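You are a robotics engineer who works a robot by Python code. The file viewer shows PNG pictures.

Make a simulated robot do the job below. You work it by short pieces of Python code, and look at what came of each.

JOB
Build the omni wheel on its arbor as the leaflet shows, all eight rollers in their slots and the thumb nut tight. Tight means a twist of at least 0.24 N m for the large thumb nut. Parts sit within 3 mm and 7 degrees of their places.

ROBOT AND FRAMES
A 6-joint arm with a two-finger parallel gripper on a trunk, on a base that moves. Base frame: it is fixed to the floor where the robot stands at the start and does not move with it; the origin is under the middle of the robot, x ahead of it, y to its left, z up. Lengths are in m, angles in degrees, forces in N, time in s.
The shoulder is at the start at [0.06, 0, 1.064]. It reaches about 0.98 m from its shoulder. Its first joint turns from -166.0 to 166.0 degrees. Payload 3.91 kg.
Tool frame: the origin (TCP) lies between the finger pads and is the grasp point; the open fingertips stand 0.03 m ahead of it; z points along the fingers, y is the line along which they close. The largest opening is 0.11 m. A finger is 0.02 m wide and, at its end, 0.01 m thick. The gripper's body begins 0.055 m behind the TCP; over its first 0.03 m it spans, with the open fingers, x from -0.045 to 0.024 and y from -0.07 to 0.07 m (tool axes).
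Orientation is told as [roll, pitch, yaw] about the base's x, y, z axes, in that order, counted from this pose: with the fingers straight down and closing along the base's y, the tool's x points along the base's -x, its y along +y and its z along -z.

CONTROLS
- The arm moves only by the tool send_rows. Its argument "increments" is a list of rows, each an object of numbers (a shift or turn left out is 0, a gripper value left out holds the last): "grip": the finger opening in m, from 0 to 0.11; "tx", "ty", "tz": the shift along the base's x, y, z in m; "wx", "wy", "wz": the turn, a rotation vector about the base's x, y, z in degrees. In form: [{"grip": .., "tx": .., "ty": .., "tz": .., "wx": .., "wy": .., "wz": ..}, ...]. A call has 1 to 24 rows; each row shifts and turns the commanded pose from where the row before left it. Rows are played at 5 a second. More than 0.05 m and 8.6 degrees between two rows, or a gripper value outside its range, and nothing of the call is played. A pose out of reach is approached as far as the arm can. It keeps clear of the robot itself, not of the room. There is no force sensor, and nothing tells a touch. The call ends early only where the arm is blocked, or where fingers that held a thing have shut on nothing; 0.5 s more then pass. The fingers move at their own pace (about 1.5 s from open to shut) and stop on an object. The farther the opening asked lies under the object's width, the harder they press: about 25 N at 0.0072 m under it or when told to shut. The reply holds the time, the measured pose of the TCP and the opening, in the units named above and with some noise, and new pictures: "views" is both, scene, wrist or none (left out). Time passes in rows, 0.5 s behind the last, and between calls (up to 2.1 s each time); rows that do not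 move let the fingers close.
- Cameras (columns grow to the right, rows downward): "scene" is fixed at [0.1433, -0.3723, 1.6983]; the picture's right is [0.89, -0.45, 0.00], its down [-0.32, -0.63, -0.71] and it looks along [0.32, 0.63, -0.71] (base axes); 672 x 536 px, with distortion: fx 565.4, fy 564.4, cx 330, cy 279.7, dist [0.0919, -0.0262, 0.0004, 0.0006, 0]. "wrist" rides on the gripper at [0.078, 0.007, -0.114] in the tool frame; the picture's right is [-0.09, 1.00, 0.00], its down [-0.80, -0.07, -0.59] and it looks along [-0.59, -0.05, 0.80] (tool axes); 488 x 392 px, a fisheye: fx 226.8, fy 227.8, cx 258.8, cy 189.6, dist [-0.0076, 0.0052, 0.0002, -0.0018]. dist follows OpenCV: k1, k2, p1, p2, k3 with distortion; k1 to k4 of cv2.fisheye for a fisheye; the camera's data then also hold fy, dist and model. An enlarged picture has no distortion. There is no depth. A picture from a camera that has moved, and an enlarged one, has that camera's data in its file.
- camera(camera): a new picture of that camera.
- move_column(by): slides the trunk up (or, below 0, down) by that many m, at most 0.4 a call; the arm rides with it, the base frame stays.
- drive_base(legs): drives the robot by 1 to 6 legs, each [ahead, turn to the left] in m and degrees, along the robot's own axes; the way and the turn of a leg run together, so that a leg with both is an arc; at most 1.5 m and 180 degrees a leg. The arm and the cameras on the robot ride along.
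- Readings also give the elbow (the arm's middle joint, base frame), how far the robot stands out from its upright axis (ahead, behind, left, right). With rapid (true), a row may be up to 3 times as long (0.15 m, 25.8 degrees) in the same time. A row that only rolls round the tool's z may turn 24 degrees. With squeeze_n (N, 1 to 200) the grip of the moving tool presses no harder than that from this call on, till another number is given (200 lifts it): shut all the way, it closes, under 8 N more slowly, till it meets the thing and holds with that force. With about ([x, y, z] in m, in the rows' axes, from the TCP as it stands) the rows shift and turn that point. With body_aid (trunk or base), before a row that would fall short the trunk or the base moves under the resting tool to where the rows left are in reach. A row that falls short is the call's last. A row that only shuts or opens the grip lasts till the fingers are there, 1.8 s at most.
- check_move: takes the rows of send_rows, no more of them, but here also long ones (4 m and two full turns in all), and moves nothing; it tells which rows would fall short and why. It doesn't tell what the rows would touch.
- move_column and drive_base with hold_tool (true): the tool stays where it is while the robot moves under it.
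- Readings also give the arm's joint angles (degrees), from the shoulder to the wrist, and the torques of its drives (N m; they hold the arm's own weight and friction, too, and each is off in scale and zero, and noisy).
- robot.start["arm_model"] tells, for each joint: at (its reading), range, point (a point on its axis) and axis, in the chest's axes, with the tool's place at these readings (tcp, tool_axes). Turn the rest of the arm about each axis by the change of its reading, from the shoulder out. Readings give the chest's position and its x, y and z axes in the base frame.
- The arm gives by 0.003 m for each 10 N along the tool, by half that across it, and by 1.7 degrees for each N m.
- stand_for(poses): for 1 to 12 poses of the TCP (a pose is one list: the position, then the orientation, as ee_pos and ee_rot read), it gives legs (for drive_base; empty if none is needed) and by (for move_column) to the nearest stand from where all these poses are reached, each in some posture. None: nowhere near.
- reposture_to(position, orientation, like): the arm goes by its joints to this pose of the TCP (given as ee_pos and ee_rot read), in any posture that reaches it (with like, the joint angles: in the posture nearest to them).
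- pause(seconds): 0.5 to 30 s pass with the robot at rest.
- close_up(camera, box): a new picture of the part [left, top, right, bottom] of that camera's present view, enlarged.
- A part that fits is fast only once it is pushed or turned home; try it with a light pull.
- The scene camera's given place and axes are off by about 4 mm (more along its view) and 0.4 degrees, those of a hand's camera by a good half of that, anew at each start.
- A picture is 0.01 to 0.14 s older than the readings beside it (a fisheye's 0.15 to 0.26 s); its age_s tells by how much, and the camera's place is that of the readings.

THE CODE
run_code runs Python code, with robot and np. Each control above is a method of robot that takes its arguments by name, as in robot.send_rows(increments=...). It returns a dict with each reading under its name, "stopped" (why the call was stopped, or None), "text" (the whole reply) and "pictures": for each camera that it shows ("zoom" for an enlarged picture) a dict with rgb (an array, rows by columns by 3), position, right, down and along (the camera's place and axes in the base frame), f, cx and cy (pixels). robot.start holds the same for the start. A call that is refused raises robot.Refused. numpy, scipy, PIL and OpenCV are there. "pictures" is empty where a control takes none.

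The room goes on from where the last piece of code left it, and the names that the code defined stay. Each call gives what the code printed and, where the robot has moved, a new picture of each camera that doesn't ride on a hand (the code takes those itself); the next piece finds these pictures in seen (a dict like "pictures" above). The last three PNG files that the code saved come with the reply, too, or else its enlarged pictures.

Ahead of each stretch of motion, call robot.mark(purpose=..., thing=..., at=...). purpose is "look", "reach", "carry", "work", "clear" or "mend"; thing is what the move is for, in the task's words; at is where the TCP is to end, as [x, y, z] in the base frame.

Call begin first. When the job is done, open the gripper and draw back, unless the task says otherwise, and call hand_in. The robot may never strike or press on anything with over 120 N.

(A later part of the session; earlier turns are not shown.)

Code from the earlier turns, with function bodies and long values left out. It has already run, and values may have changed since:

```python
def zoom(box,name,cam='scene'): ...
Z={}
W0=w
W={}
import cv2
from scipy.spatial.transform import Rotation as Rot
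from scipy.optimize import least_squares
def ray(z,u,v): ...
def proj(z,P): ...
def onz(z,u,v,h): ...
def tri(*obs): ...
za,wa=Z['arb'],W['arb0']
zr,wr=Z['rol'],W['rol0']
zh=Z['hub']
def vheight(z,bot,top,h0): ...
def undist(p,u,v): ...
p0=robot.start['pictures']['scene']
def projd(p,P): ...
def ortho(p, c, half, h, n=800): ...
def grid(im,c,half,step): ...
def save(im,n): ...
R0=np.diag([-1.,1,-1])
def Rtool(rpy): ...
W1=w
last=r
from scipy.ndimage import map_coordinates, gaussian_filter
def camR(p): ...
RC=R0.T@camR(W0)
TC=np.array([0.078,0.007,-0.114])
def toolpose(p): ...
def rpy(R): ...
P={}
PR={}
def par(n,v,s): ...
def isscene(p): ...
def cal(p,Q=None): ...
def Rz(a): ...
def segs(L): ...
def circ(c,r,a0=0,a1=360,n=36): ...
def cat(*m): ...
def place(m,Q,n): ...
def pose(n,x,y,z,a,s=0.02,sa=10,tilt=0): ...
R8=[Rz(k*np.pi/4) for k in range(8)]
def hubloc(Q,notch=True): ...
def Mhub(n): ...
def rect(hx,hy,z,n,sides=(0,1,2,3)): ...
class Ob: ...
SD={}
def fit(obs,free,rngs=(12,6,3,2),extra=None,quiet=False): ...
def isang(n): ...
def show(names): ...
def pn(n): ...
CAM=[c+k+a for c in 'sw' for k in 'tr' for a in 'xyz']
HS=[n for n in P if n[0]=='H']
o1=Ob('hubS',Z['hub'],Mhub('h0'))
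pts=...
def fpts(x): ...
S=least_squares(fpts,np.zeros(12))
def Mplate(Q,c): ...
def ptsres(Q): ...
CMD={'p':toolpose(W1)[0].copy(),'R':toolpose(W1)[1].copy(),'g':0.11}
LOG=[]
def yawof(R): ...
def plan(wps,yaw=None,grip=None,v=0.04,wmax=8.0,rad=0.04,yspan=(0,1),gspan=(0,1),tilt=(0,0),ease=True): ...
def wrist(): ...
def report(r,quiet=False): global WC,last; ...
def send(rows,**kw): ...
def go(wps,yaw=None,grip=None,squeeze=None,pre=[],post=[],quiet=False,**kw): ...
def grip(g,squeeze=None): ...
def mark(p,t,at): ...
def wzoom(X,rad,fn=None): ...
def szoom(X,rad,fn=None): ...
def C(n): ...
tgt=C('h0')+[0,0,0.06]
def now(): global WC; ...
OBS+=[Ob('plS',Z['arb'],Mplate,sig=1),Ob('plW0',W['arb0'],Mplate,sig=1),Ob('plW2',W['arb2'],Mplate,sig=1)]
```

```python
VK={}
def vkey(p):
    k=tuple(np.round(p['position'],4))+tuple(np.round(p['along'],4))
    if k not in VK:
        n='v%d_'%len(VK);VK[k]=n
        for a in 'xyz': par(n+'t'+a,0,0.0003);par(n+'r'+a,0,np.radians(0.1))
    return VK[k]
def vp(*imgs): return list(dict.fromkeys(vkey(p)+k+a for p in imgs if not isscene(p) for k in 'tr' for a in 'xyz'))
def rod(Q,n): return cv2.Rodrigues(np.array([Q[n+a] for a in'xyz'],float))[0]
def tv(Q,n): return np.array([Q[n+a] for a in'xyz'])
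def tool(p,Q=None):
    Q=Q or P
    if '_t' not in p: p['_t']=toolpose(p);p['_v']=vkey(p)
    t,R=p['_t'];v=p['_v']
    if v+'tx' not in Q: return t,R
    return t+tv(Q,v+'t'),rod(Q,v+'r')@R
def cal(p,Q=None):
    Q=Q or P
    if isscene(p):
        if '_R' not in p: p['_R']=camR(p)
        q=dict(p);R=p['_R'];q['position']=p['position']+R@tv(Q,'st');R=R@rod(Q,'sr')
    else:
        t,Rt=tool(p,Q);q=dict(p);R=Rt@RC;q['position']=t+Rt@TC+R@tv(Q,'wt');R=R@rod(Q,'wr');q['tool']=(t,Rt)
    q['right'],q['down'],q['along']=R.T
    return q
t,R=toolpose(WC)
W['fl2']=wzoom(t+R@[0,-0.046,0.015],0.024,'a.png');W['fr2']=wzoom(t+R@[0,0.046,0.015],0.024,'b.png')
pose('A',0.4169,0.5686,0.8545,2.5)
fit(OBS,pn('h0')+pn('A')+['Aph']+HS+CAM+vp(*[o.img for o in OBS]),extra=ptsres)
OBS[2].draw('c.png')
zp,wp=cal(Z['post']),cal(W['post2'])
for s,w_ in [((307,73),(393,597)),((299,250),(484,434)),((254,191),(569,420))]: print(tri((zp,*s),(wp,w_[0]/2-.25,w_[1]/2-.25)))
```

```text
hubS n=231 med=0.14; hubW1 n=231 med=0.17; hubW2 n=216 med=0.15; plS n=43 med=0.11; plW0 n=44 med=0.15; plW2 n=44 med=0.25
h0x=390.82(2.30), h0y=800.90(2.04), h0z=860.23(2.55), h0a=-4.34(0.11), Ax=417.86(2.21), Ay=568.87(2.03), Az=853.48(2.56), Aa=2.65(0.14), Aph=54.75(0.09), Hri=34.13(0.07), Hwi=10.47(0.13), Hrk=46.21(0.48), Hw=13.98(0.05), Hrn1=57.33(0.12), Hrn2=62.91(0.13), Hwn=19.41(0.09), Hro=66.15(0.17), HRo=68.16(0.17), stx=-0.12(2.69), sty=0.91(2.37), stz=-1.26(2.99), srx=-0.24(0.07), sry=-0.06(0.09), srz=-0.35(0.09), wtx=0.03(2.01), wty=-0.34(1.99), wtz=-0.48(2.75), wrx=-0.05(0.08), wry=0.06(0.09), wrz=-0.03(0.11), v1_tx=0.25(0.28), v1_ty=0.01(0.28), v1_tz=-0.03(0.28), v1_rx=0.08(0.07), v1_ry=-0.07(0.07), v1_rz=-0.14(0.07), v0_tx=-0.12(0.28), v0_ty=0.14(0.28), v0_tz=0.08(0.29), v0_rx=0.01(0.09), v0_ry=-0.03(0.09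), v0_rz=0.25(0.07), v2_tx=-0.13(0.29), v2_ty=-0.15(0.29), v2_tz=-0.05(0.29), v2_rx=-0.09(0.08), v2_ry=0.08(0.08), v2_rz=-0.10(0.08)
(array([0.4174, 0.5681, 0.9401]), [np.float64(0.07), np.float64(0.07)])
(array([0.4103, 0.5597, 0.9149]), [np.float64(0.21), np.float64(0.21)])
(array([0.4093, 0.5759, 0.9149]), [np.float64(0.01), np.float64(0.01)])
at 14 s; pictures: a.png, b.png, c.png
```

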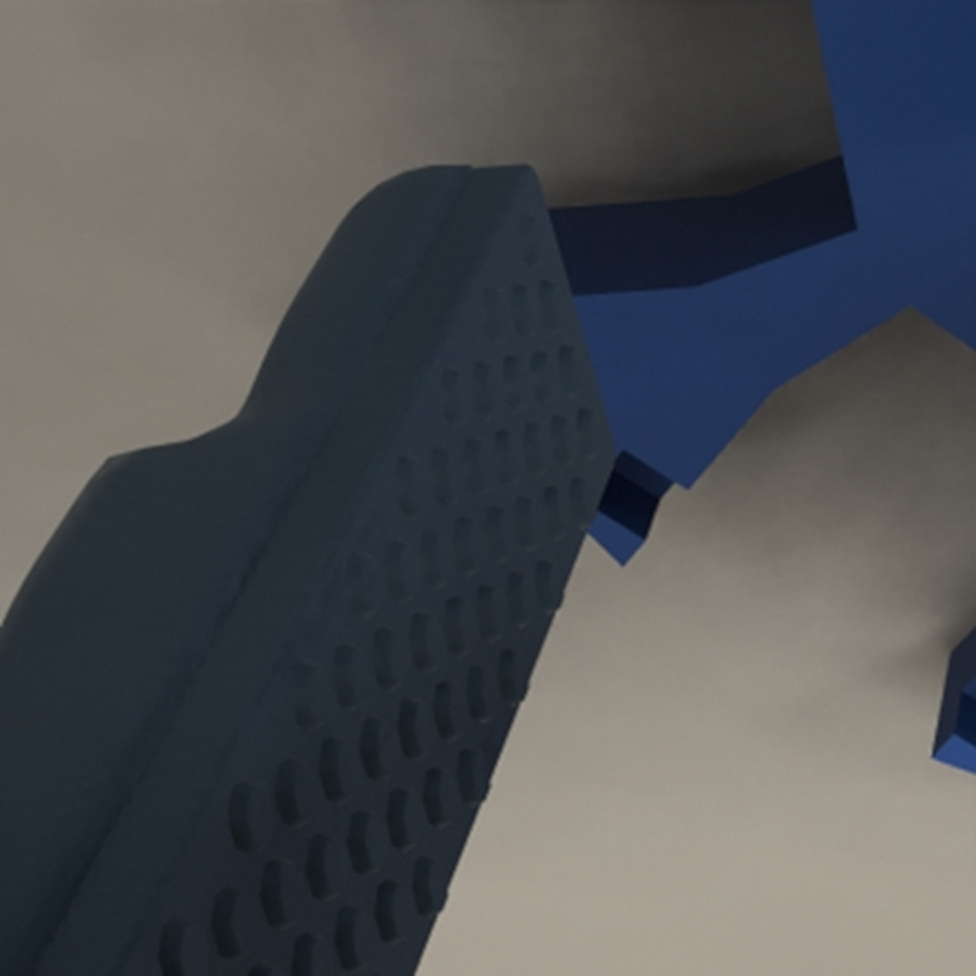

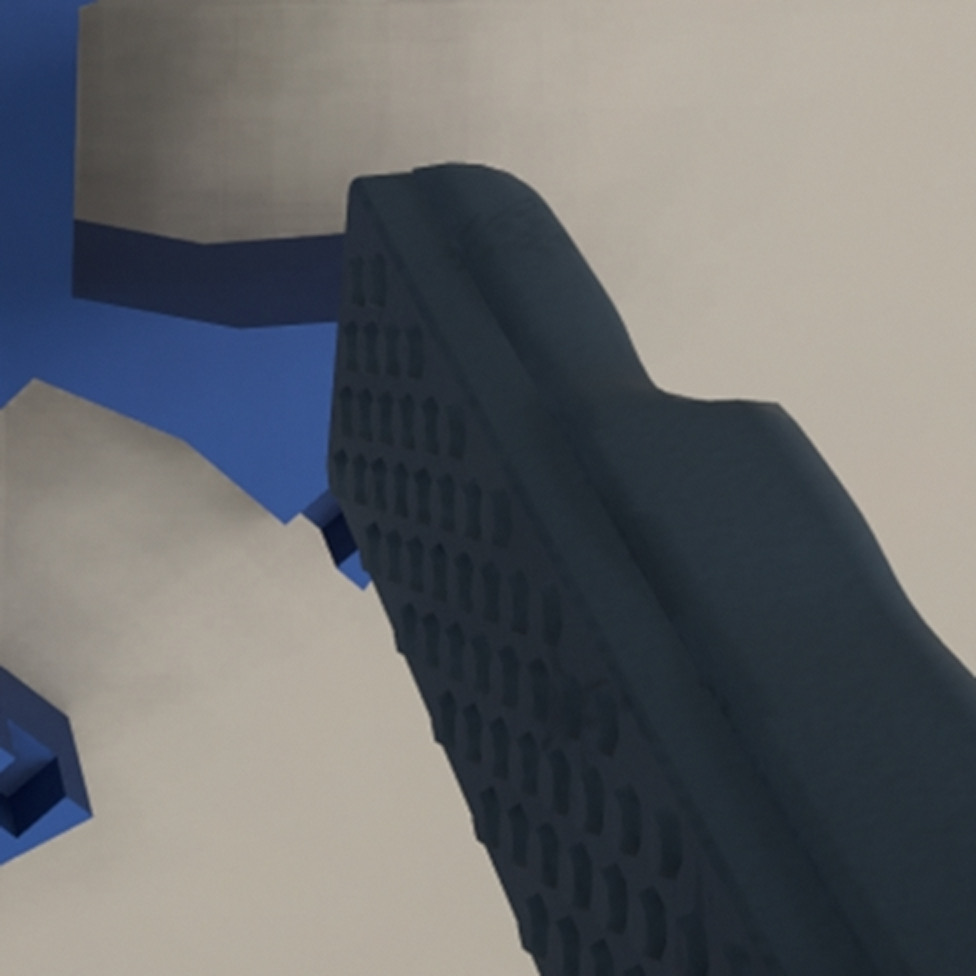

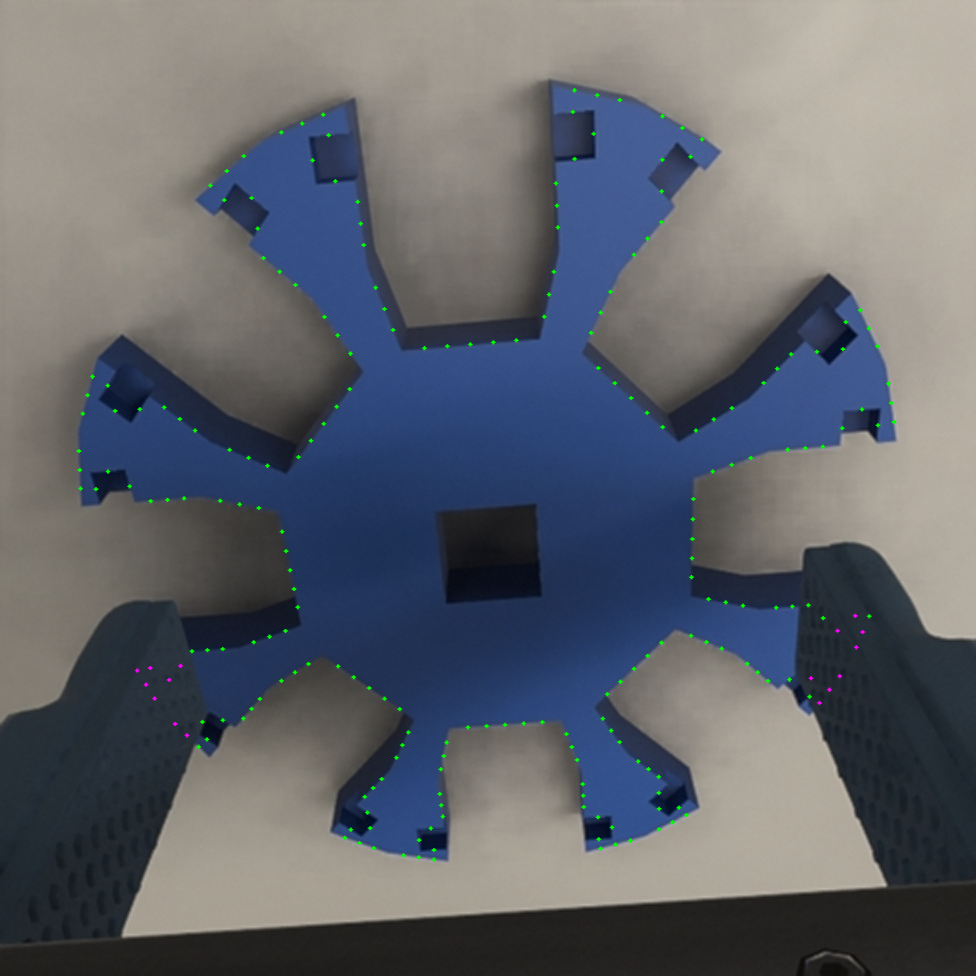

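```python
par('Fw',0.0094,0.001);par('Fz',0.030,0.0004);par('Fg',0,0.0003)
h2=lambda u,v:(u/2-.25,v/2-.25)
FP=[(W['fl'],(372,120),1,-.055),(W['fl'],(399,205),-1,-.055),(W['fr'],(75,148),1,.055),(W['fr'],(65,235),-1,.055),
    (W['fl2'],h2(532,166),1,-.044),(W['fl2'],h2(616,450),-1,-.044),(W['fr2'],h2(350,177),1,.044),(W['fr2'],h2(327,482),-1,.044)]
def fres(Q):
    r=[]
    for z,q,sx,y in FP:
        c=cal(z,Q);t,R=c['tool'];r.append((proj(c,t+R@np.array([sx*Q['Fw'],y+np.sign(y)*Q['Fg'],Q['Fz']]))[0]-q)/1.0)
    return np.concatenate(r)
for n,v in dict(Acr=.018,Ach=.032,Asq=.008,Ash=.0614,Ast=.0866,Asr=.004).items(): par(n,v,0.003)
def Mcyl(Q,c,rng=140):
    a=np.degrees(np.arctan2(c['position'][1]-P['Ay'],c['position'][0]-P['Ax']))
    a=round(a/10)*10
    return place(cat(circ((0,0,Q['Ach']),Q['Acr'],a-rng,a+rng,36),circ((0,0,0),Q['Acr'],a-75,a+75,16)),Q,'A')
def Mpost(edges,sides):
    def m(Q,c):
        s=Q['Asq']
        return place(cat(segs([((a*s,b*s,Q['Ach']),(a*s,b*s,Q['Ash']),8) for a,b in edges]),rect(s,s,Q['Ash'],5,sides),circ((0,0,Q['Ast']),Q['Asr'],n=16)),Q,'A')
    return m
print(vheight(cal(Z['post']),(314,395),(299,250),0.8855),onz(cal(Z['post']),314,395,0.8855))
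O2=[Ob('cylS',Z['arb'],Mcyl),Ob('cylW0',W['arb0'],Mcyl),Ob('cylW2',W['post2'],Mcyl),
    Ob('postS',Z['post'],Mpost([(-1,1),(-1,-1),(1,-1)],(2,3))),Ob('postW2',W['post2'],Mpost([(-1,1),(-1,-1),(1,1)],(1,2)))]
AS=['Aph','Acr','Ach','Asq','Ash','Ast','Asr']
fit(O2,AS[1:])
OBS+=O2
GL=pn('h0')+pn('A')+AS+HS+CAM+['Fw','Fz','Fg']
fit(OBS,GL+vp(*[o.img for o in OBS]),rngs=(4,2),extra=lambda Q:np.r_[ptsres(Q),fres(Q)])
print(fres(P).round(1))
O2[3].draw('a.png');O2[4].draw('b.png');O2[2].draw('c.png')
t,R=tool(WC);print(t,rpy(R),R.T@(C('h0')-t))
print('hub thick',vheight(cal(zh),(345,427),(341,390),0.847))
```

```text
(np.float64(0.028338461789095493), array([ 0.0005, -0.0001])) [0.4104 0.5612 0.8855]
cylS n=52 med=0.37; cylW0 n=49 med=0.49; cylW2 n=21 med=0.72; postS n=32 med=0.23; postW2 n=16 med=0.69
Acr=17.87(0.04), Ach=32.30(0.06), Asq=8.23(0.03), Ash=61.15(0.06), Ast=87.05(0.06), Asr=4.52(0.06)
hubS n=231 med=0.15; hubW1 n=232 med=0.18; hubW2 n=216 med=0.13; plS n=43 med=0.28; plW0 n=45 med=0.52; plW2 n=41 med=0.43; cylS n=52 med=0.07; cylW0 n=50 med=0.10; cylW2 n=48 med=0.09; postS n=41 med=0.16; postW2 n=47 med=0.10
h0x=392.32(0.52), h0y=801.05(0.29), h0z=860.38(0.95), h0a=-4.34(0.08), Ax=418.87(0.58), Ay=568.34(0.46), Az=854.50(0.96), Aa=2.66(0.12), Aph=54.64(0.09), Acr=17.95(0.03), Ach=32.04(0.08), Asq=8.02(0.02), Ash=60.63(0.12), Ast=86.18(0.14), Asr=3.97(0.05), Hri=34.12(0.07), Hwi=10.47(0.13), Hrk=46.19(0.47), Hw=13.97(0.05), Hrn1=57.32(0.12), Hrn2=62.89(0.13), Hwn=19.41(0.09), Hro=66.14(0.17), HRo=68.14(0.17), stx=1.08(1.69), sty=0.59(1.20), stz=-0.06(1.94), srx=-0.23(0.04), sry=-0.07(0.06), srz=-0.32(0.06), wtx=0.64(0.23), wty=0.76(0.33), wtz=0.30(0.89), wrx=-0.08(0.07), wry=0.01(0.07), wrz=-0.05(0.05), Fw=9.53(0.07), Fz=30.01(0.39), Fg=0.15(0.24), v1_tx=0.24(0.28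), v1_ty=0.07(0.28), v1_tz=-0.01(0.28), v1_rx=0.11(0.07), v1_ry=-0.06(0.07), v1_rz=-0.14(0.06), v0_tx=-0.10(0.28), v0_ty=0.08(0.27), v0_tz=0.10(0.28), v0_rx=0.02(0.07), v0_ry=-0.06(0.07), v0_rz=0.29(0.07), v2_tx=-0.15(0.28), v2_ty=-0.14(0.29), v2_tz=-0.08(0.29), v2_rx=-0.11(0.07), v2_ry=0.10(0.07), v2_rz=-0.11(0.07)
[-1.3 -1.3  0.2  0.1  0.6 -0.  -0.6  0.6  0.8 -1.1  0.   2.1  0.2  1.9 -0.3 -2.7]
[0.3906 0.8016 0.9228] [ 0.1789  0.1704 -3.9909] [-0.0019 -0.0006  0.0624]
hub thick (np.float64(0.013174265950583353), array([ 0.0007, -0.0002]))
at 14 s; pictures: a.png, b.png, c.png
```

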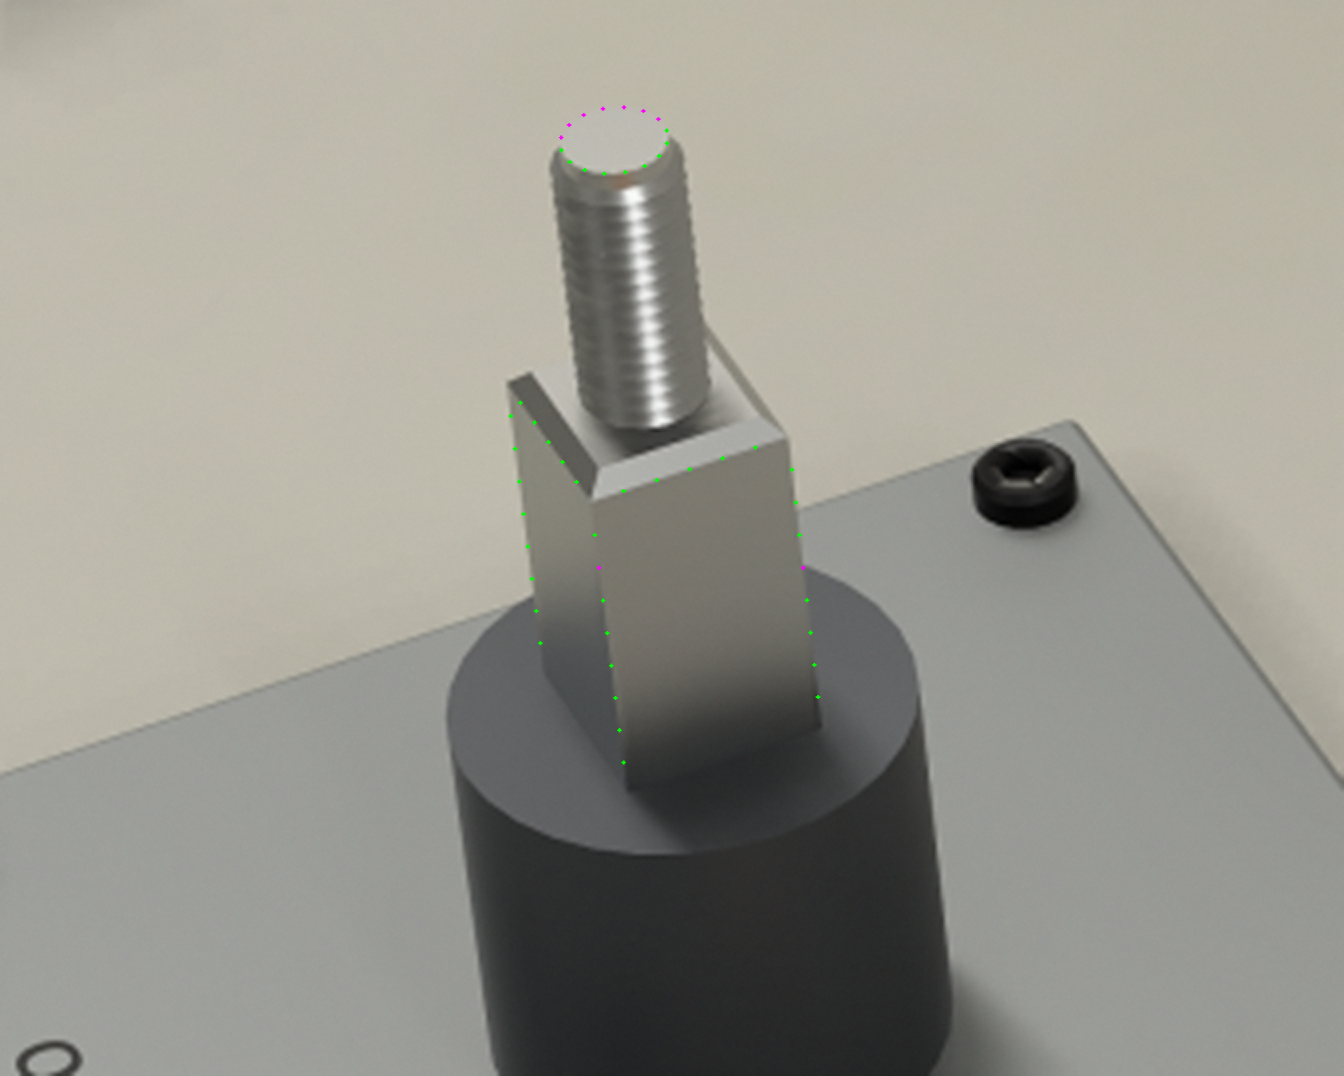

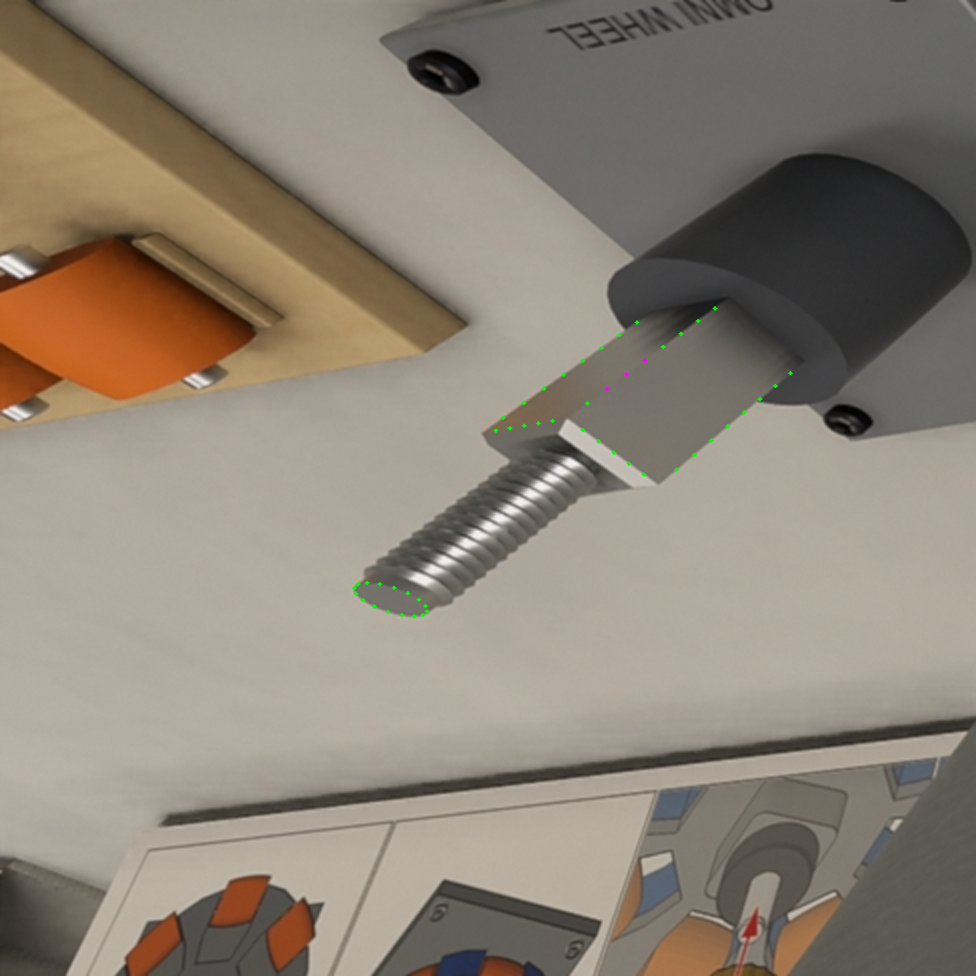

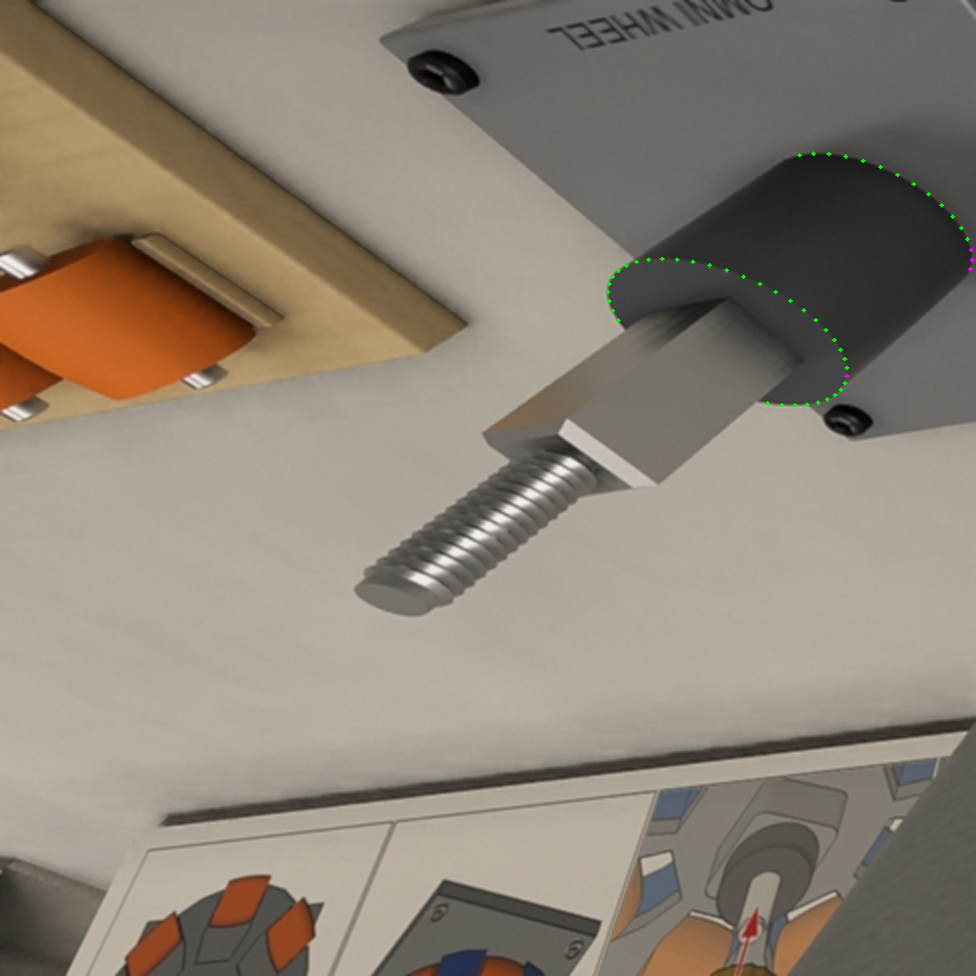

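```python
TZ=0.8465
t,R=tool(WC);CMD.update(p=t.copy(),R=R.copy(),yaw=yawof(R))
g=np.r_[C('h0')[:2],TZ+0.0325]
mark('reach','blue hub plate',g)
go([g+[0,0,0.02],g],yaw=np.degrees(P['h0a']),v=0.015)
def Mheld(loc,n):
    def m(Q,c):
        p,tg=place(loc(Q),Q,n);t,R=c['tool'];R=R@R0
        return p@R.T+t,tg@R.T
    return m
def relpose(n,X,yaw,tilt=0.5,s=0.003):
    t,R=tool(WC);d=(R@R0).T@(X-t);pose(n,*d,yaw-yawof(R),s=s,sa=3,tilt=tilt)
relpose('g',C('h0'),np.degrees(P['h0a']))
W['hub3']=wzoom(C('h0'),0.072);o=Ob('h3',W['hub3'],Mheld(hubloc,'g'));fit([o],pn('g'));o.draw('a.png')
if abs(P['gx'])<0.001 and abs(P['gy'])<0.002:
    grip(0.0)
    W['hub4']=wzoom(C('h0'),0.072);o=Ob('h4',W['hub4'],Mheld(hubloc,'g'));fit([o],pn('g'));o.draw('b.png')
```

```text
t 14.9 stop None cmd [0.3923 0.8011 0.879 ] -4.34 | tool [0.3904 0.8023 0.8798] [-0.   -0.29 -4.18] err mm [-1.96  1.23  0.8 ] gap 0.0877
   q [-56.8, 40.8, 0.0, 98.7, -0.3, 40.3, 60.3] tau [2.47, -20.7, -0.64, -6.0, -0.26, 0.24, -0.15]
h3 n=171 med=0.12
gx=2.82(0.06), gy=-0.85(0.05), gz=-20.80(0.13), ga=0.03(0.07), grx=0.03(0.16), gry=0.26(0.18)
at 15 s; pictures: scene, a.png
```

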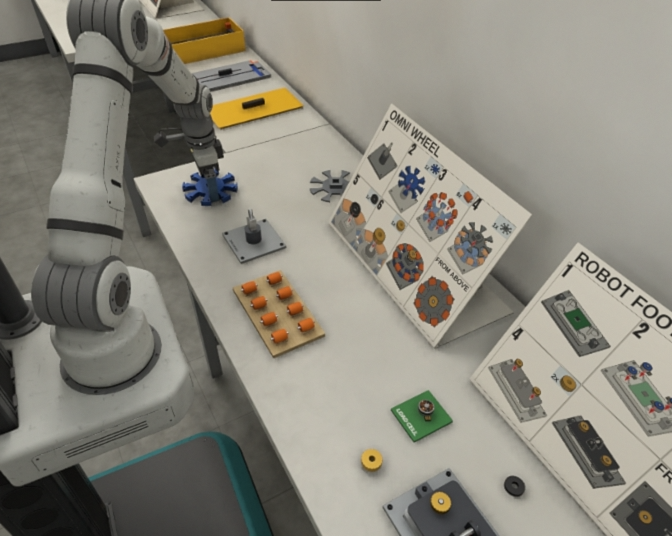

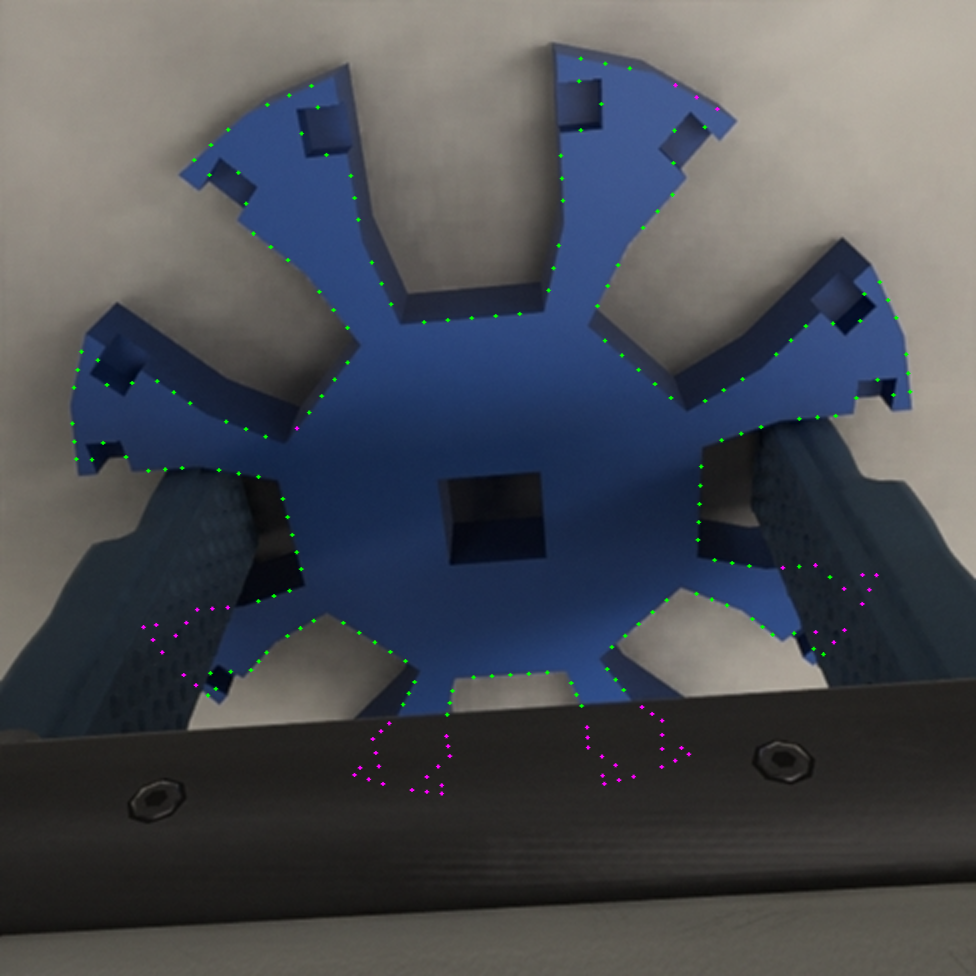

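```python
now()
W['hub3']=wzoom(C('h0'),0.072);o=Ob('h3',W['hub3'],Mheld(hubloc,'g'));fit([o],pn('g'))
print(last['text'])
AM=robot.start['arm_model']
def fk(q):
    p=np.array(AM['tcp']);R=np.array(AM['tool_axes']).T
    for j in range(6,-1,-1):
        if j==2: continue
        ax=np.array(AM['axis'][j]);Rj=Rot.from_rotvec(ax/np.linalg.norm(ax)*np.radians(q[j]-AM['at'][j])).as_matrix();c=np.array(AM['point'][j])
        p=c+Rj@(p-c);R=Rj@R
    return p,R
CP=np.array(last['chest position']);CR=np.array(last['chest axes']).T
for L in LOG:
    p,R=fk(L[6]);print(CP+CR@p,rpy(CR@R).round(2),L[0],L[1],L[2],rpy(L[3]).round(2))
```

```text
now [0.3904 0.8023 0.8798] [-0.   -0.29 -4.18] err mm [-1.96  1.23  0.8 ]
h3 n=170 med=0.12
gx=2.82(0.06), gy=-0.85(0.05), gz=-20.81(0.13), ga=0.03(0.07), grx=0.03(0.16), gry=0.27(0.18)
t: 14.9
ee_pos: [0.3912, 0.8017, 0.8801]
ee_rot: [0.1, -0.2, -4.2]
finger_gap: 0.0877
joint angles: [-56.8, 40.8, 0.0, 98.7, -0.3, 40.3, 60.3]
joint torques: [2.47, -20.7, -0.64, -6.0, -0.26, 0.24, -0.15]
elbow: [0.2389, 0.5816, 1.3427]
joints allow a turn about the tool's z of: [110.0, -230.0]
trunk travel left (down, up): [-0.489, 0.121]
robot x, y, heading: [0.0178, 0.3395, -1.1]
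stands out: [0.423, 0.26, 0.527, 0.263]
chest position: [0.017, 0.3411, 1.0645]
chest axes: [[0.9999, -0.0168, 0.0001], [0.0168, 0.9999, 0.0], [-0.0001, 0.0, 1.0]]
[0.3918 0.8021 0.9235] [ 0.15  0.24 -4.25] [0.3907, 0.8011, 0.9221] [0.3, 0.1, -4.3] [0.3907 0.8015 0.9227] [ 0.15  0.23 -4.28]
[0.392  0.8028 0.881 ] [ 0.08 -0.27 -4.24] [0.3912, 0.8017, 0.8801] [0.1, -0.2, -4.2] [0.3904 0.8023 0.8798] [-0.   -0.29 -4.18]
at 15 s; pictures: 058_zoom.png
```

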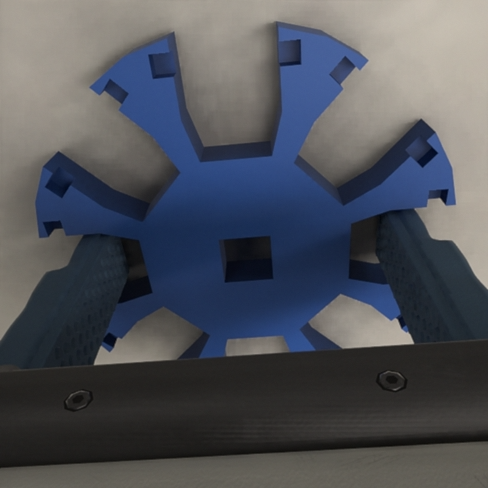

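```python
Z['fing3']=szoom(toolpose(WC)[0]+[0,0,0.0],0.06,'a.png')
pose('h1',*C('h0'),np.degrees(P['h0a']));oo=Ob('x',Z['fing3'],Mhub('h1'));fit([oo],['h1x','h1y','h1a']);print(C('h0'))
W['post3']=wzoom([0.4159,0.5686,0.90],0.04)
o3=[Ob('hubW3',W['hub3'],Mhub('h0')),Ob('cylW3',W['post3'],Mcyl),Ob('postW3',W['post3'],Mpost([(-1,1),(-1,-1),(1,1)],(1,2)))]
V=vp(WC);old={n:PR[n] for n in V}
for n in V: PR[n]=(0,PR[n][1]*10)
fit(o3,V);PR.update(old);o3[2].draw('b.png')
print(WC['age_s'],W['hub3']['age_s'],W['post3']['age_s'])
```

```text
x n=205 med=0.15
h1x=392.45(0.04), h1y=800.98(0.05), h1a=-4.36(0.05)
[0.3923 0.8011 0.8604]
hubW3 n=170 med=0.13; cylW3 n=45 med=0.14; postW3 n=46 med=0.13
v3_tx=-0.88(0.07), v3_ty=-0.10(0.05), v3_tz=1.37(0.13), v3_rx=-0.10(0.04), v3_ry=-0.00(0.15), v3_rz=-0.17(0.03)
0.195 0.195 0.195
at 15 s; pictures: a.png, b.png
```

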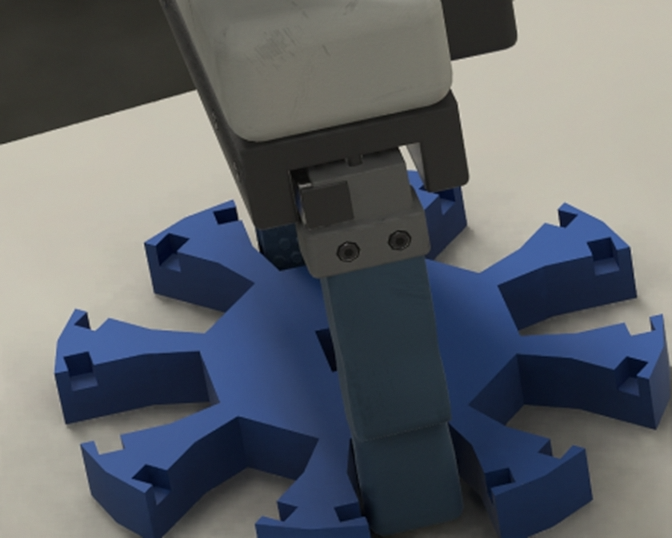

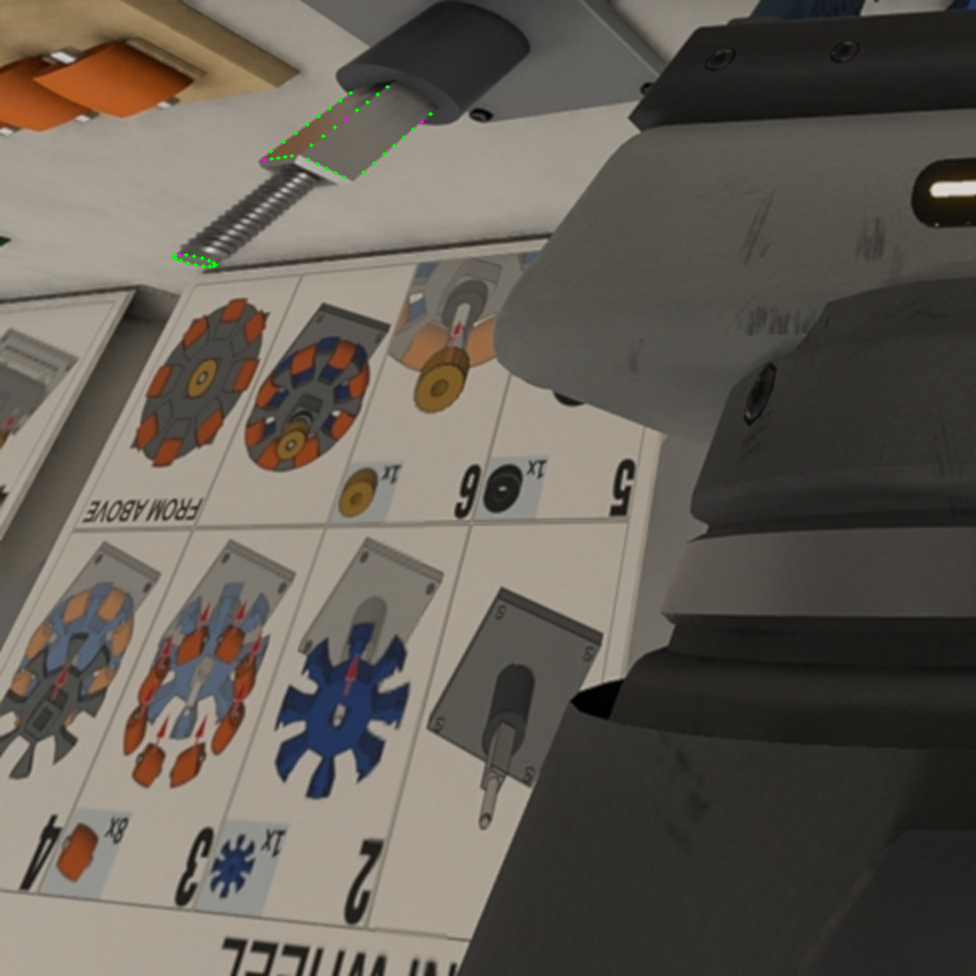

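```python
ZR={'tx':0.0}
def rebase():
    t,R=tool(WC);CMD.update(p=t.copy(),R=R.copy(),yaw=yawof(R))
def nudge(d,dyaw=0,n=1,post=[ZR,ZR],**kw):
    d=np.array(d,float);rows=[{'tx':d[0]/n,'ty':d[1]/n,'tz':d[2]/n,'wz':dyaw/n} for i in range(n)]
    r=send(rows+post,**kw);CMD['p']=CMD['p']+d;CMD['yaw']+=dyaw;CMD['R']=Rz(np.radians(dyaw))@CMD['R'];report(r);return r
d=Rz(np.radians(CMD['yaw']))@np.array([P['gx'],P['gy'],-0.0015])
nudge(d)
W['hub4']=wzoom(C('h0'),0.072);relpose('g',C('h0'),np.degrees(P['h0a']));show(pn('g'));o=Ob('h4',W['hub4'],Mheld(hubloc,'g'));fit([o],pn('g'))
```

```text
t 15.6 stop None cmd [0.3951 0.8    0.8775] -4.34 | tool [0.3912 0.8007 0.8797] [-0.04 -0.04 -4.21] err mm [-3.91  0.72  2.16] gap 0.0876
   q [-56.6, 40.9, 0.0, 98.7, 0.0, 40.5, 59.9] tau [2.64, -20.04, -0.59, -5.49, -0.23, -0.34, -0.06]
gx=1.13(0.06), gy=0.44(0.05), gz=-19.28(0.13), ga=-0.12(0.07), grx=0.00(0.16), gry=0.00(0.18)
h4 n=177 med=0.11
gx=2.05(0.06), gy=-0.07(0.05), gz=-18.91(0.13), ga=0.04(0.07), grx=-0.03(0.16), gry=0.13(0.18)
at 16 s; pictures: scene, 063_zoom.png
```

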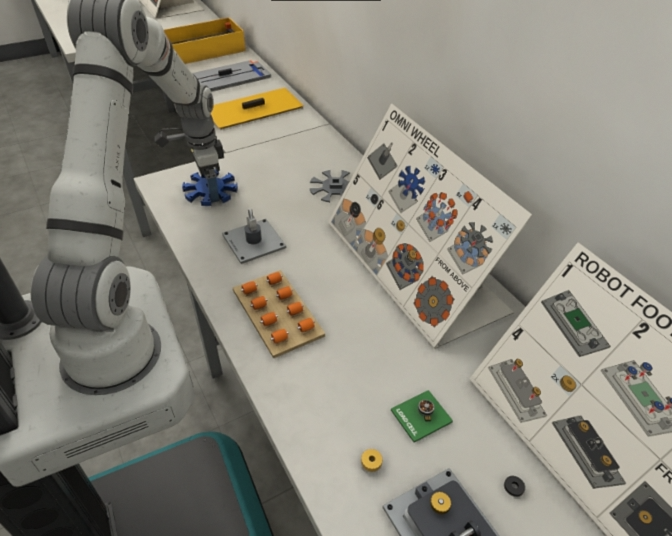

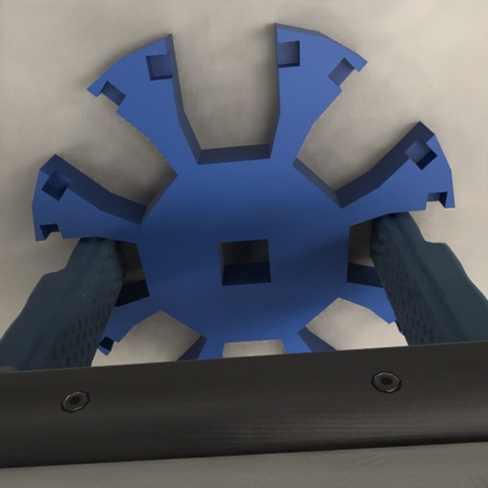

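```python
for L in LOG:
    p,R=fk(L[6]);print(CP+CR@p,rpy(CR@R).round(2),L[0],L[1],L[2],rpy(L[3]).round(2))
now()
t,R=tool(WC)
Z['fing4']=szoom(toolpose(W['hub3'])[0],0.06,'a.png')
z=szoom(t+R@[0,-0.05,0.025],0.025,'b.png')
print(proj(cal(z),[t+R@[x,-0.054,0.03] for x in(-.01,.01)]))
def match(a,b,u,v,h=25):
    T_=a['rgb'][v-h:v+h+1,u-h:u+h+1];M=cv2.matchTemplate(b['rgb'],T_,cv2.TM_CCOEFF_NORMED);j,i=np.unravel_index(M.argmax(),M.shape)
    dx=.5*(M[j,i-1]-M[j,i+1])/(M[j,i-1]-2*M[j,i]+M[j,i+1]);dy=.5*(M[j-1,i]-M[j+1,i])/(M[j-1,i]-2*M[j,i]+M[j+1,i])
    return i+h+dx-u,j+h+dy-v,M.max()
print(match(Z['fing3'],Z['fing4'],372,245,40))
c=cal(Z['fing4']);X=t+R@[0,-0.06,-0.04];print([(proj(c,X+e*1e-3)-proj(c,X)) for e in np.eye(3)])
W['hub4']=wzoom(C('h0'),0.072);o=Ob('h4',W['hub4'],Mheld(hubloc,'g'));fit([o],pn('g'))
```

```text
[0.3918 0.8021 0.9235] [ 0.15  0.24 -4.25] [0.3907, 0.8011, 0.9221] [0.3, 0.1, -4.3] [0.3907 0.8015 0.9227] [ 0.15  0.23 -4.28]
[0.392  0.8028 0.881 ] [ 0.08 -0.27 -4.24] [0.3912, 0.8017, 0.8801] [0.1, -0.2, -4.2] [0.3904 0.8023 0.8798] [-0.   -0.29 -4.18]
[0.3925 0.8012 0.8801] [-0.08  0.04 -4.27] [0.3919, 0.8007, 0.8799] [0.0, 0.0, -4.2] [0.3912 0.8007 0.8797] [-0.04 -0.04 -4.21]
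now [0.3912 0.8007 0.8797] [-0.04 -0.04 -4.21] err mm [-3.91  0.72  2.16]
[[411.178  298.8767]
 [285.7655 327.9899]]
(np.float64(4.942674122750759), np.float64(1.983737725764513), np.float32(0.9772527))
[array([[ 4.5458, -1.2084]]), array([[-1.4671, -2.4793]]), array([[-0.684, -3.93 ]])]
h4 n=174 med=0.12
gx=2.04(0.06), gy=-0.07(0.05), gz=-18.90(0.13), ga=0.04(0.07), grx=-0.03(0.16), gry=0.12(0.18)
at 16 s; pictures: a.png, b.png
```

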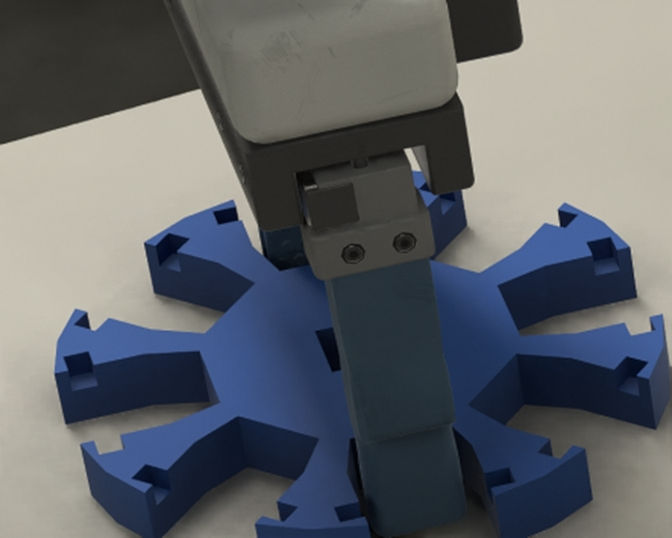

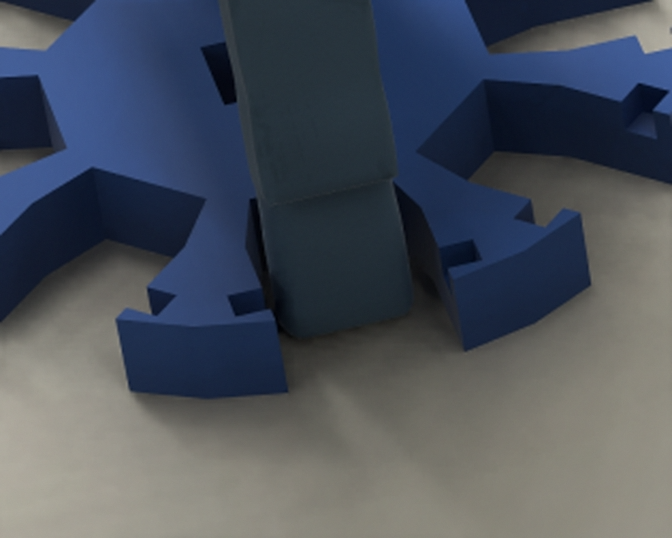

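```python
par('Ht',0.0132,0.002)
def Mhubbot(n,ks):
    def m(Q,c):
        ro,Ro,w=Q['Hro'],Q['HRo'],Q['Hw'];z=-Q['Ht'];L=[]
        for k in ks:
            M=R8[k%8]@[Ro*np.cos(np.pi/8),Ro*np.sin(np.pi/8),z]
            L+=[(R8[k%8]@[ro,w,z],M,4),(R8[(k+1)%8]@[ro,-w,z],M,4)]
        return place(segs(L),Q,n)
    return m
OBS+=[Ob('hbS',Z['hub'],Mhubbot('h0',[4,5,6])),Ob('hbW1',W['hub1'],Mhubbot('h0',[3,4]))]+o3
W['post4']=wzoom([0.4159,0.5686,0.90],0.04)
OBS+=[Ob('hubW4',W['hub4'],Mhub('h0')),Ob('cylW4',W['post4'],Mcyl),Ob('postW4',W['post4'],Mpost([(-1,1),(-1,-1),(1,1)],(1,2)))]
for v in('v2_','v3_'): PR[v+'tz']=(0.0015,0.002);PR[v+'tx']=(0,0.0007);PR[v+'ty']=(0,0.0007)
PR['Fg']=(0.0003,0.0005)
def touch(Q):
    t,R=tool(W['hub4'],Q);return [(t[2]-0.03-(Q['h0z']-Q['Ht']))/0.0002]
GL=GL+['Ht']
fit(OBS,GL+vp(*[o.img for o in OBS]),rngs=(5,2),extra=lambda Q:np.r_[ptsres(Q),fres(Q)])
fit(OBS,GL+vp(*[o.img for o in OBS]),rngs=(2,),extra=lambda Q:np.r_[ptsres(Q),fres(Q),touch(Q)])
print(fres(P).round(1));t,R=tool(WC);print(t,rpy(R),(R@R0).T@(C('h0')-t));print(proj(cal(z),[t+R@[x,-0.054,0.03] for x in(-.01,.01)]))
```

```text
hubS n=231 med=0.13; hubW1 n=230 med=0.16; hubW2 n=216 med=0.14; plS n=43 med=0.29; plW0 n=45 med=0.48; plW2 n=41 med=0.37; cylS n=52 med=0.09; cylW0 n=50 med=0.09; cylW2 n=48 med=0.08; postS n=41 med=0.17; postW2 n=47 med=0.08; hbS n=24 med=0.08; hbW1 n=16 med=0.07; hubW3 n=172 med=0.11; cylW3 n=45 med=0.11; postW3 n=46 med=0.12; hubW4 n=176 med=0.12; cylW4 n=48 med=0.12; postW4 n=46 med=0.08
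h0x=392.45(0.58), h0y=800.86(0.22), h0z=861.16(1.08), h0a=-4.29(0.07), Ax=419.15(0.62), Ay=567.83(0.40), Az=855.29(1.09), Aa=2.71(0.11), Aph=54.70(0.09), Acr=17.96(0.03), Ach=32.03(0.07), Asq=8.03(0.02), Ash=60.68(0.10), Ast=86.27(0.13), Asr=3.98(0.04), Hri=34.17(0.06), Hwi=10.48(0.09), Hrk=46.22(0.34), Hw=13.99(0.04), Hrn1=57.34(0.10), Hrn2=62.98(0.10), Hwn=19.45(0.07), Hro=66.20(0.11), HRo=68.23(0.11), stx=2.37(1.59), sty=0.58(1.15), stz=-2.22(1.89), srx=-0.21(0.04), sry=-0.10(0.05), srz=-0.35(0.05), wtx=0.78(0.20), wty=0.63(0.33), wtz=-0.57(1.13), wrx=-0.17(0.06), wry=-0.04(0.06), wrz=-0.04(0.05), Fw=9.59(0.08), Fz=30.02(0.40), Fg=0.39(0.32), Ht=13.93(0.09), v1_tx=0.26(0.28), v1_ty=0.06(0.28), v1_tz=-0.03(0.29), v1_rx=0.10(0.06), v1_ry=-0.04(0.07), v1_rz=-0.10(0.06), v0_tx=0.31(0.20), v0_ty=-0.17(0.20), v0_tz=0.25(0.22), v0_rx=0.04(0.06), v0_ry=-0.05(0.07), v0_rz=0.35(0.05), v2_tx=-0.47(0.54), v2_ty=-0.63(0.55), v2_tz=-0.22(0.83), v2_rx=-0.09(0.08), v2_ry=0.05(0.08), v2_rz=-0.09(0.07), v3_tx=-0.44(0.21), v3_ty=-0.40(0.20), v3_tz=1.60(0.26), v3_rx=-0.05(0.06), v3_ry=0.00(0.08), v3_rz=-0.09(0.05), v4_tx=-0.41(0.20), v4_ty=0.31(0.20), v4_tz=-0.19(0.23), v4_rx=0.03(0.05), v4_ry=0.00(0.08), v4_rz=-0.08(0.05)
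hubS n=231 med=0.12; hubW1 n=230 med=0.17; hubW2 n=216 med=0.15; plS n=43 med=0.30; plW0 n=44 med=0.48; plW2 n=41 med=0.37; cylS n=52 med=0.09; cylW0 n=50 med=0.09; cylW2 n=48 med=0.08; postS n=41 med=0.17; postW2 n=47 med=0.08; hbS n=24 med=0.08; hbW1 n=16 med=0.07; hubW3 n=171 med=0.11; cylW3 n=45 med=0.11; postW3 n=46 med=0.12; hubW4 n=176 med=0.12; cylW4 n=48 med=0.11; postW4 n=46 med=0.08
h0x=391.43(0.31), h0y=801.02(0.21), h0z=863.33(0.31), h0a=-4.28(0.07), Ax=418.15(0.40), Ay=568.11(0.38), Az=857.45(0.34), Aa=2.72(0.11), Aph=54.68(0.09), Acr=17.96(0.03), Ach=32.02(0.07), Asq=8.03(0.02), Ash=60.64(0.10), Ast=86.23(0.13), Asr=3.97(0.04), Hri=34.15(0.06), Hwi=10.47(0.09), Hrk=46.20(0.34), Hw=13.99(0.04), Hrn1=57.32(0.10), Hrn2=62.94(0.10), Hwn=19.44(0.07), Hro=66.17(0.11), HRo=68.19(0.11), stx=1.42(1.52), sty=-0.74(0.95), stz=-3.23(1.83), srx=-0.21(0.04), sry=-0.10(0.05), srz=-0.36(0.05), wtx=0.77(0.21), wty=1.07(0.26), wtz=-2.80(0.34), wrx=-0.17(0.06), wry=-0.03(0.06), wrz=-0.05(0.05), Fw=9.71(0.06), Fz=29.76(0.38), Fg=0.98(0.16), Ht=13.92(0.09), v1_tx=0.29(0.28), v1_ty=0.06(0.28), v1_tz=-0.05(0.29), v1_rx=0.10(0.06), v1_ry=-0.04(0.07), v1_rz=-0.10(0.06), v0_tx=0.29(0.20), v0_ty=-0.17(0.20), v0_tz=0.26(0.22), v0_rx=0.04(0.06), v0_ry=-0.05(0.07), v0_rz=0.35(0.05), v2_tx=-0.41(0.54), v2_ty=-0.55(0.55), v2_tz=-0.28(0.83), v2_rx=-0.08(0.08), v2_ry=0.05(0.08), v2_rz=-0.08(0.07), v3_tx=-0.46(0.21), v3_ty=-0.41(0.20), v3_tz=1.65(0.26), v3_rx=-0.05(0.06), v3_ry=0.00(0.08), v3_rz=-0.09(0.05), v4_tx=-0.43(0.20), v4_ty=0.30(0.20), v4_tz=-0.18(0.23), v4_rx=0.02(0.05), v4_ry=0.00(0.08), v4_rz=-0.08(0.05)
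[-0.6 -1.3  1.   0.1 -0.2 -0.1 -1.3  0.6  0.3 -1.  -0.3  2.2  0.6  1.8  0.1 -2.8]
[0.3907 0.801  0.8795] [-0.0145 -0.0397 -4.2964] [ 0.0007  0.0001 -0.0162]
[[415.2978 313.0333]
 [290.1501 341.9375]]
at 16 s; pictures: 069_zoom.png
```

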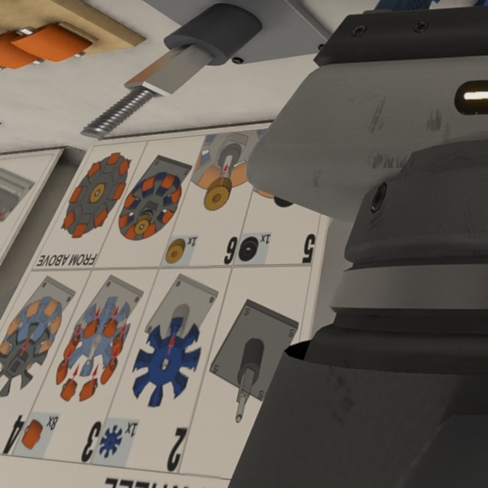

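```python
TZ=P['h0z']-P['Ht']
nudge([0,0,0.003],post=[])
W['hub5']=wzoom(C('h0'),0.072);relpose('g',C('h0'),np.degrees(P['h0a']));show(pn('g'));o=Ob('h5',W['hub5'],Mheld(hubloc,'g'));fit([o],pn('g'))
```

```text
t 16.2 stop None cmd [0.3951 0.8    0.8805] -4.34 | tool [0.391  0.8002 0.8805] [ 0.02 -0.21 -4.24] err mm [-4.07  0.17 -0.01] gap 0.0882
   q [-56.5, 40.7, 0.0, 99.0, -0.2, 40.3, 60.0] tau [0.76, -21.78, -0.59, -6.32, -0.08, 0.21, -0.09]
gx=0.31(0.06), gy=0.88(0.05), gz=-17.16(0.13), ga=-0.04(0.07), grx=0.00(0.16), gry=0.00(0.18)
h5 n=174 med=0.11
gx=0.10(0.06), gy=0.32(0.05), gz=-16.21(0.13), ga=0.06(0.07), grx=-0.03(0.16), gry=0.07(0.18)
at 16 s; pictures: scene, 072_zoom.png
```

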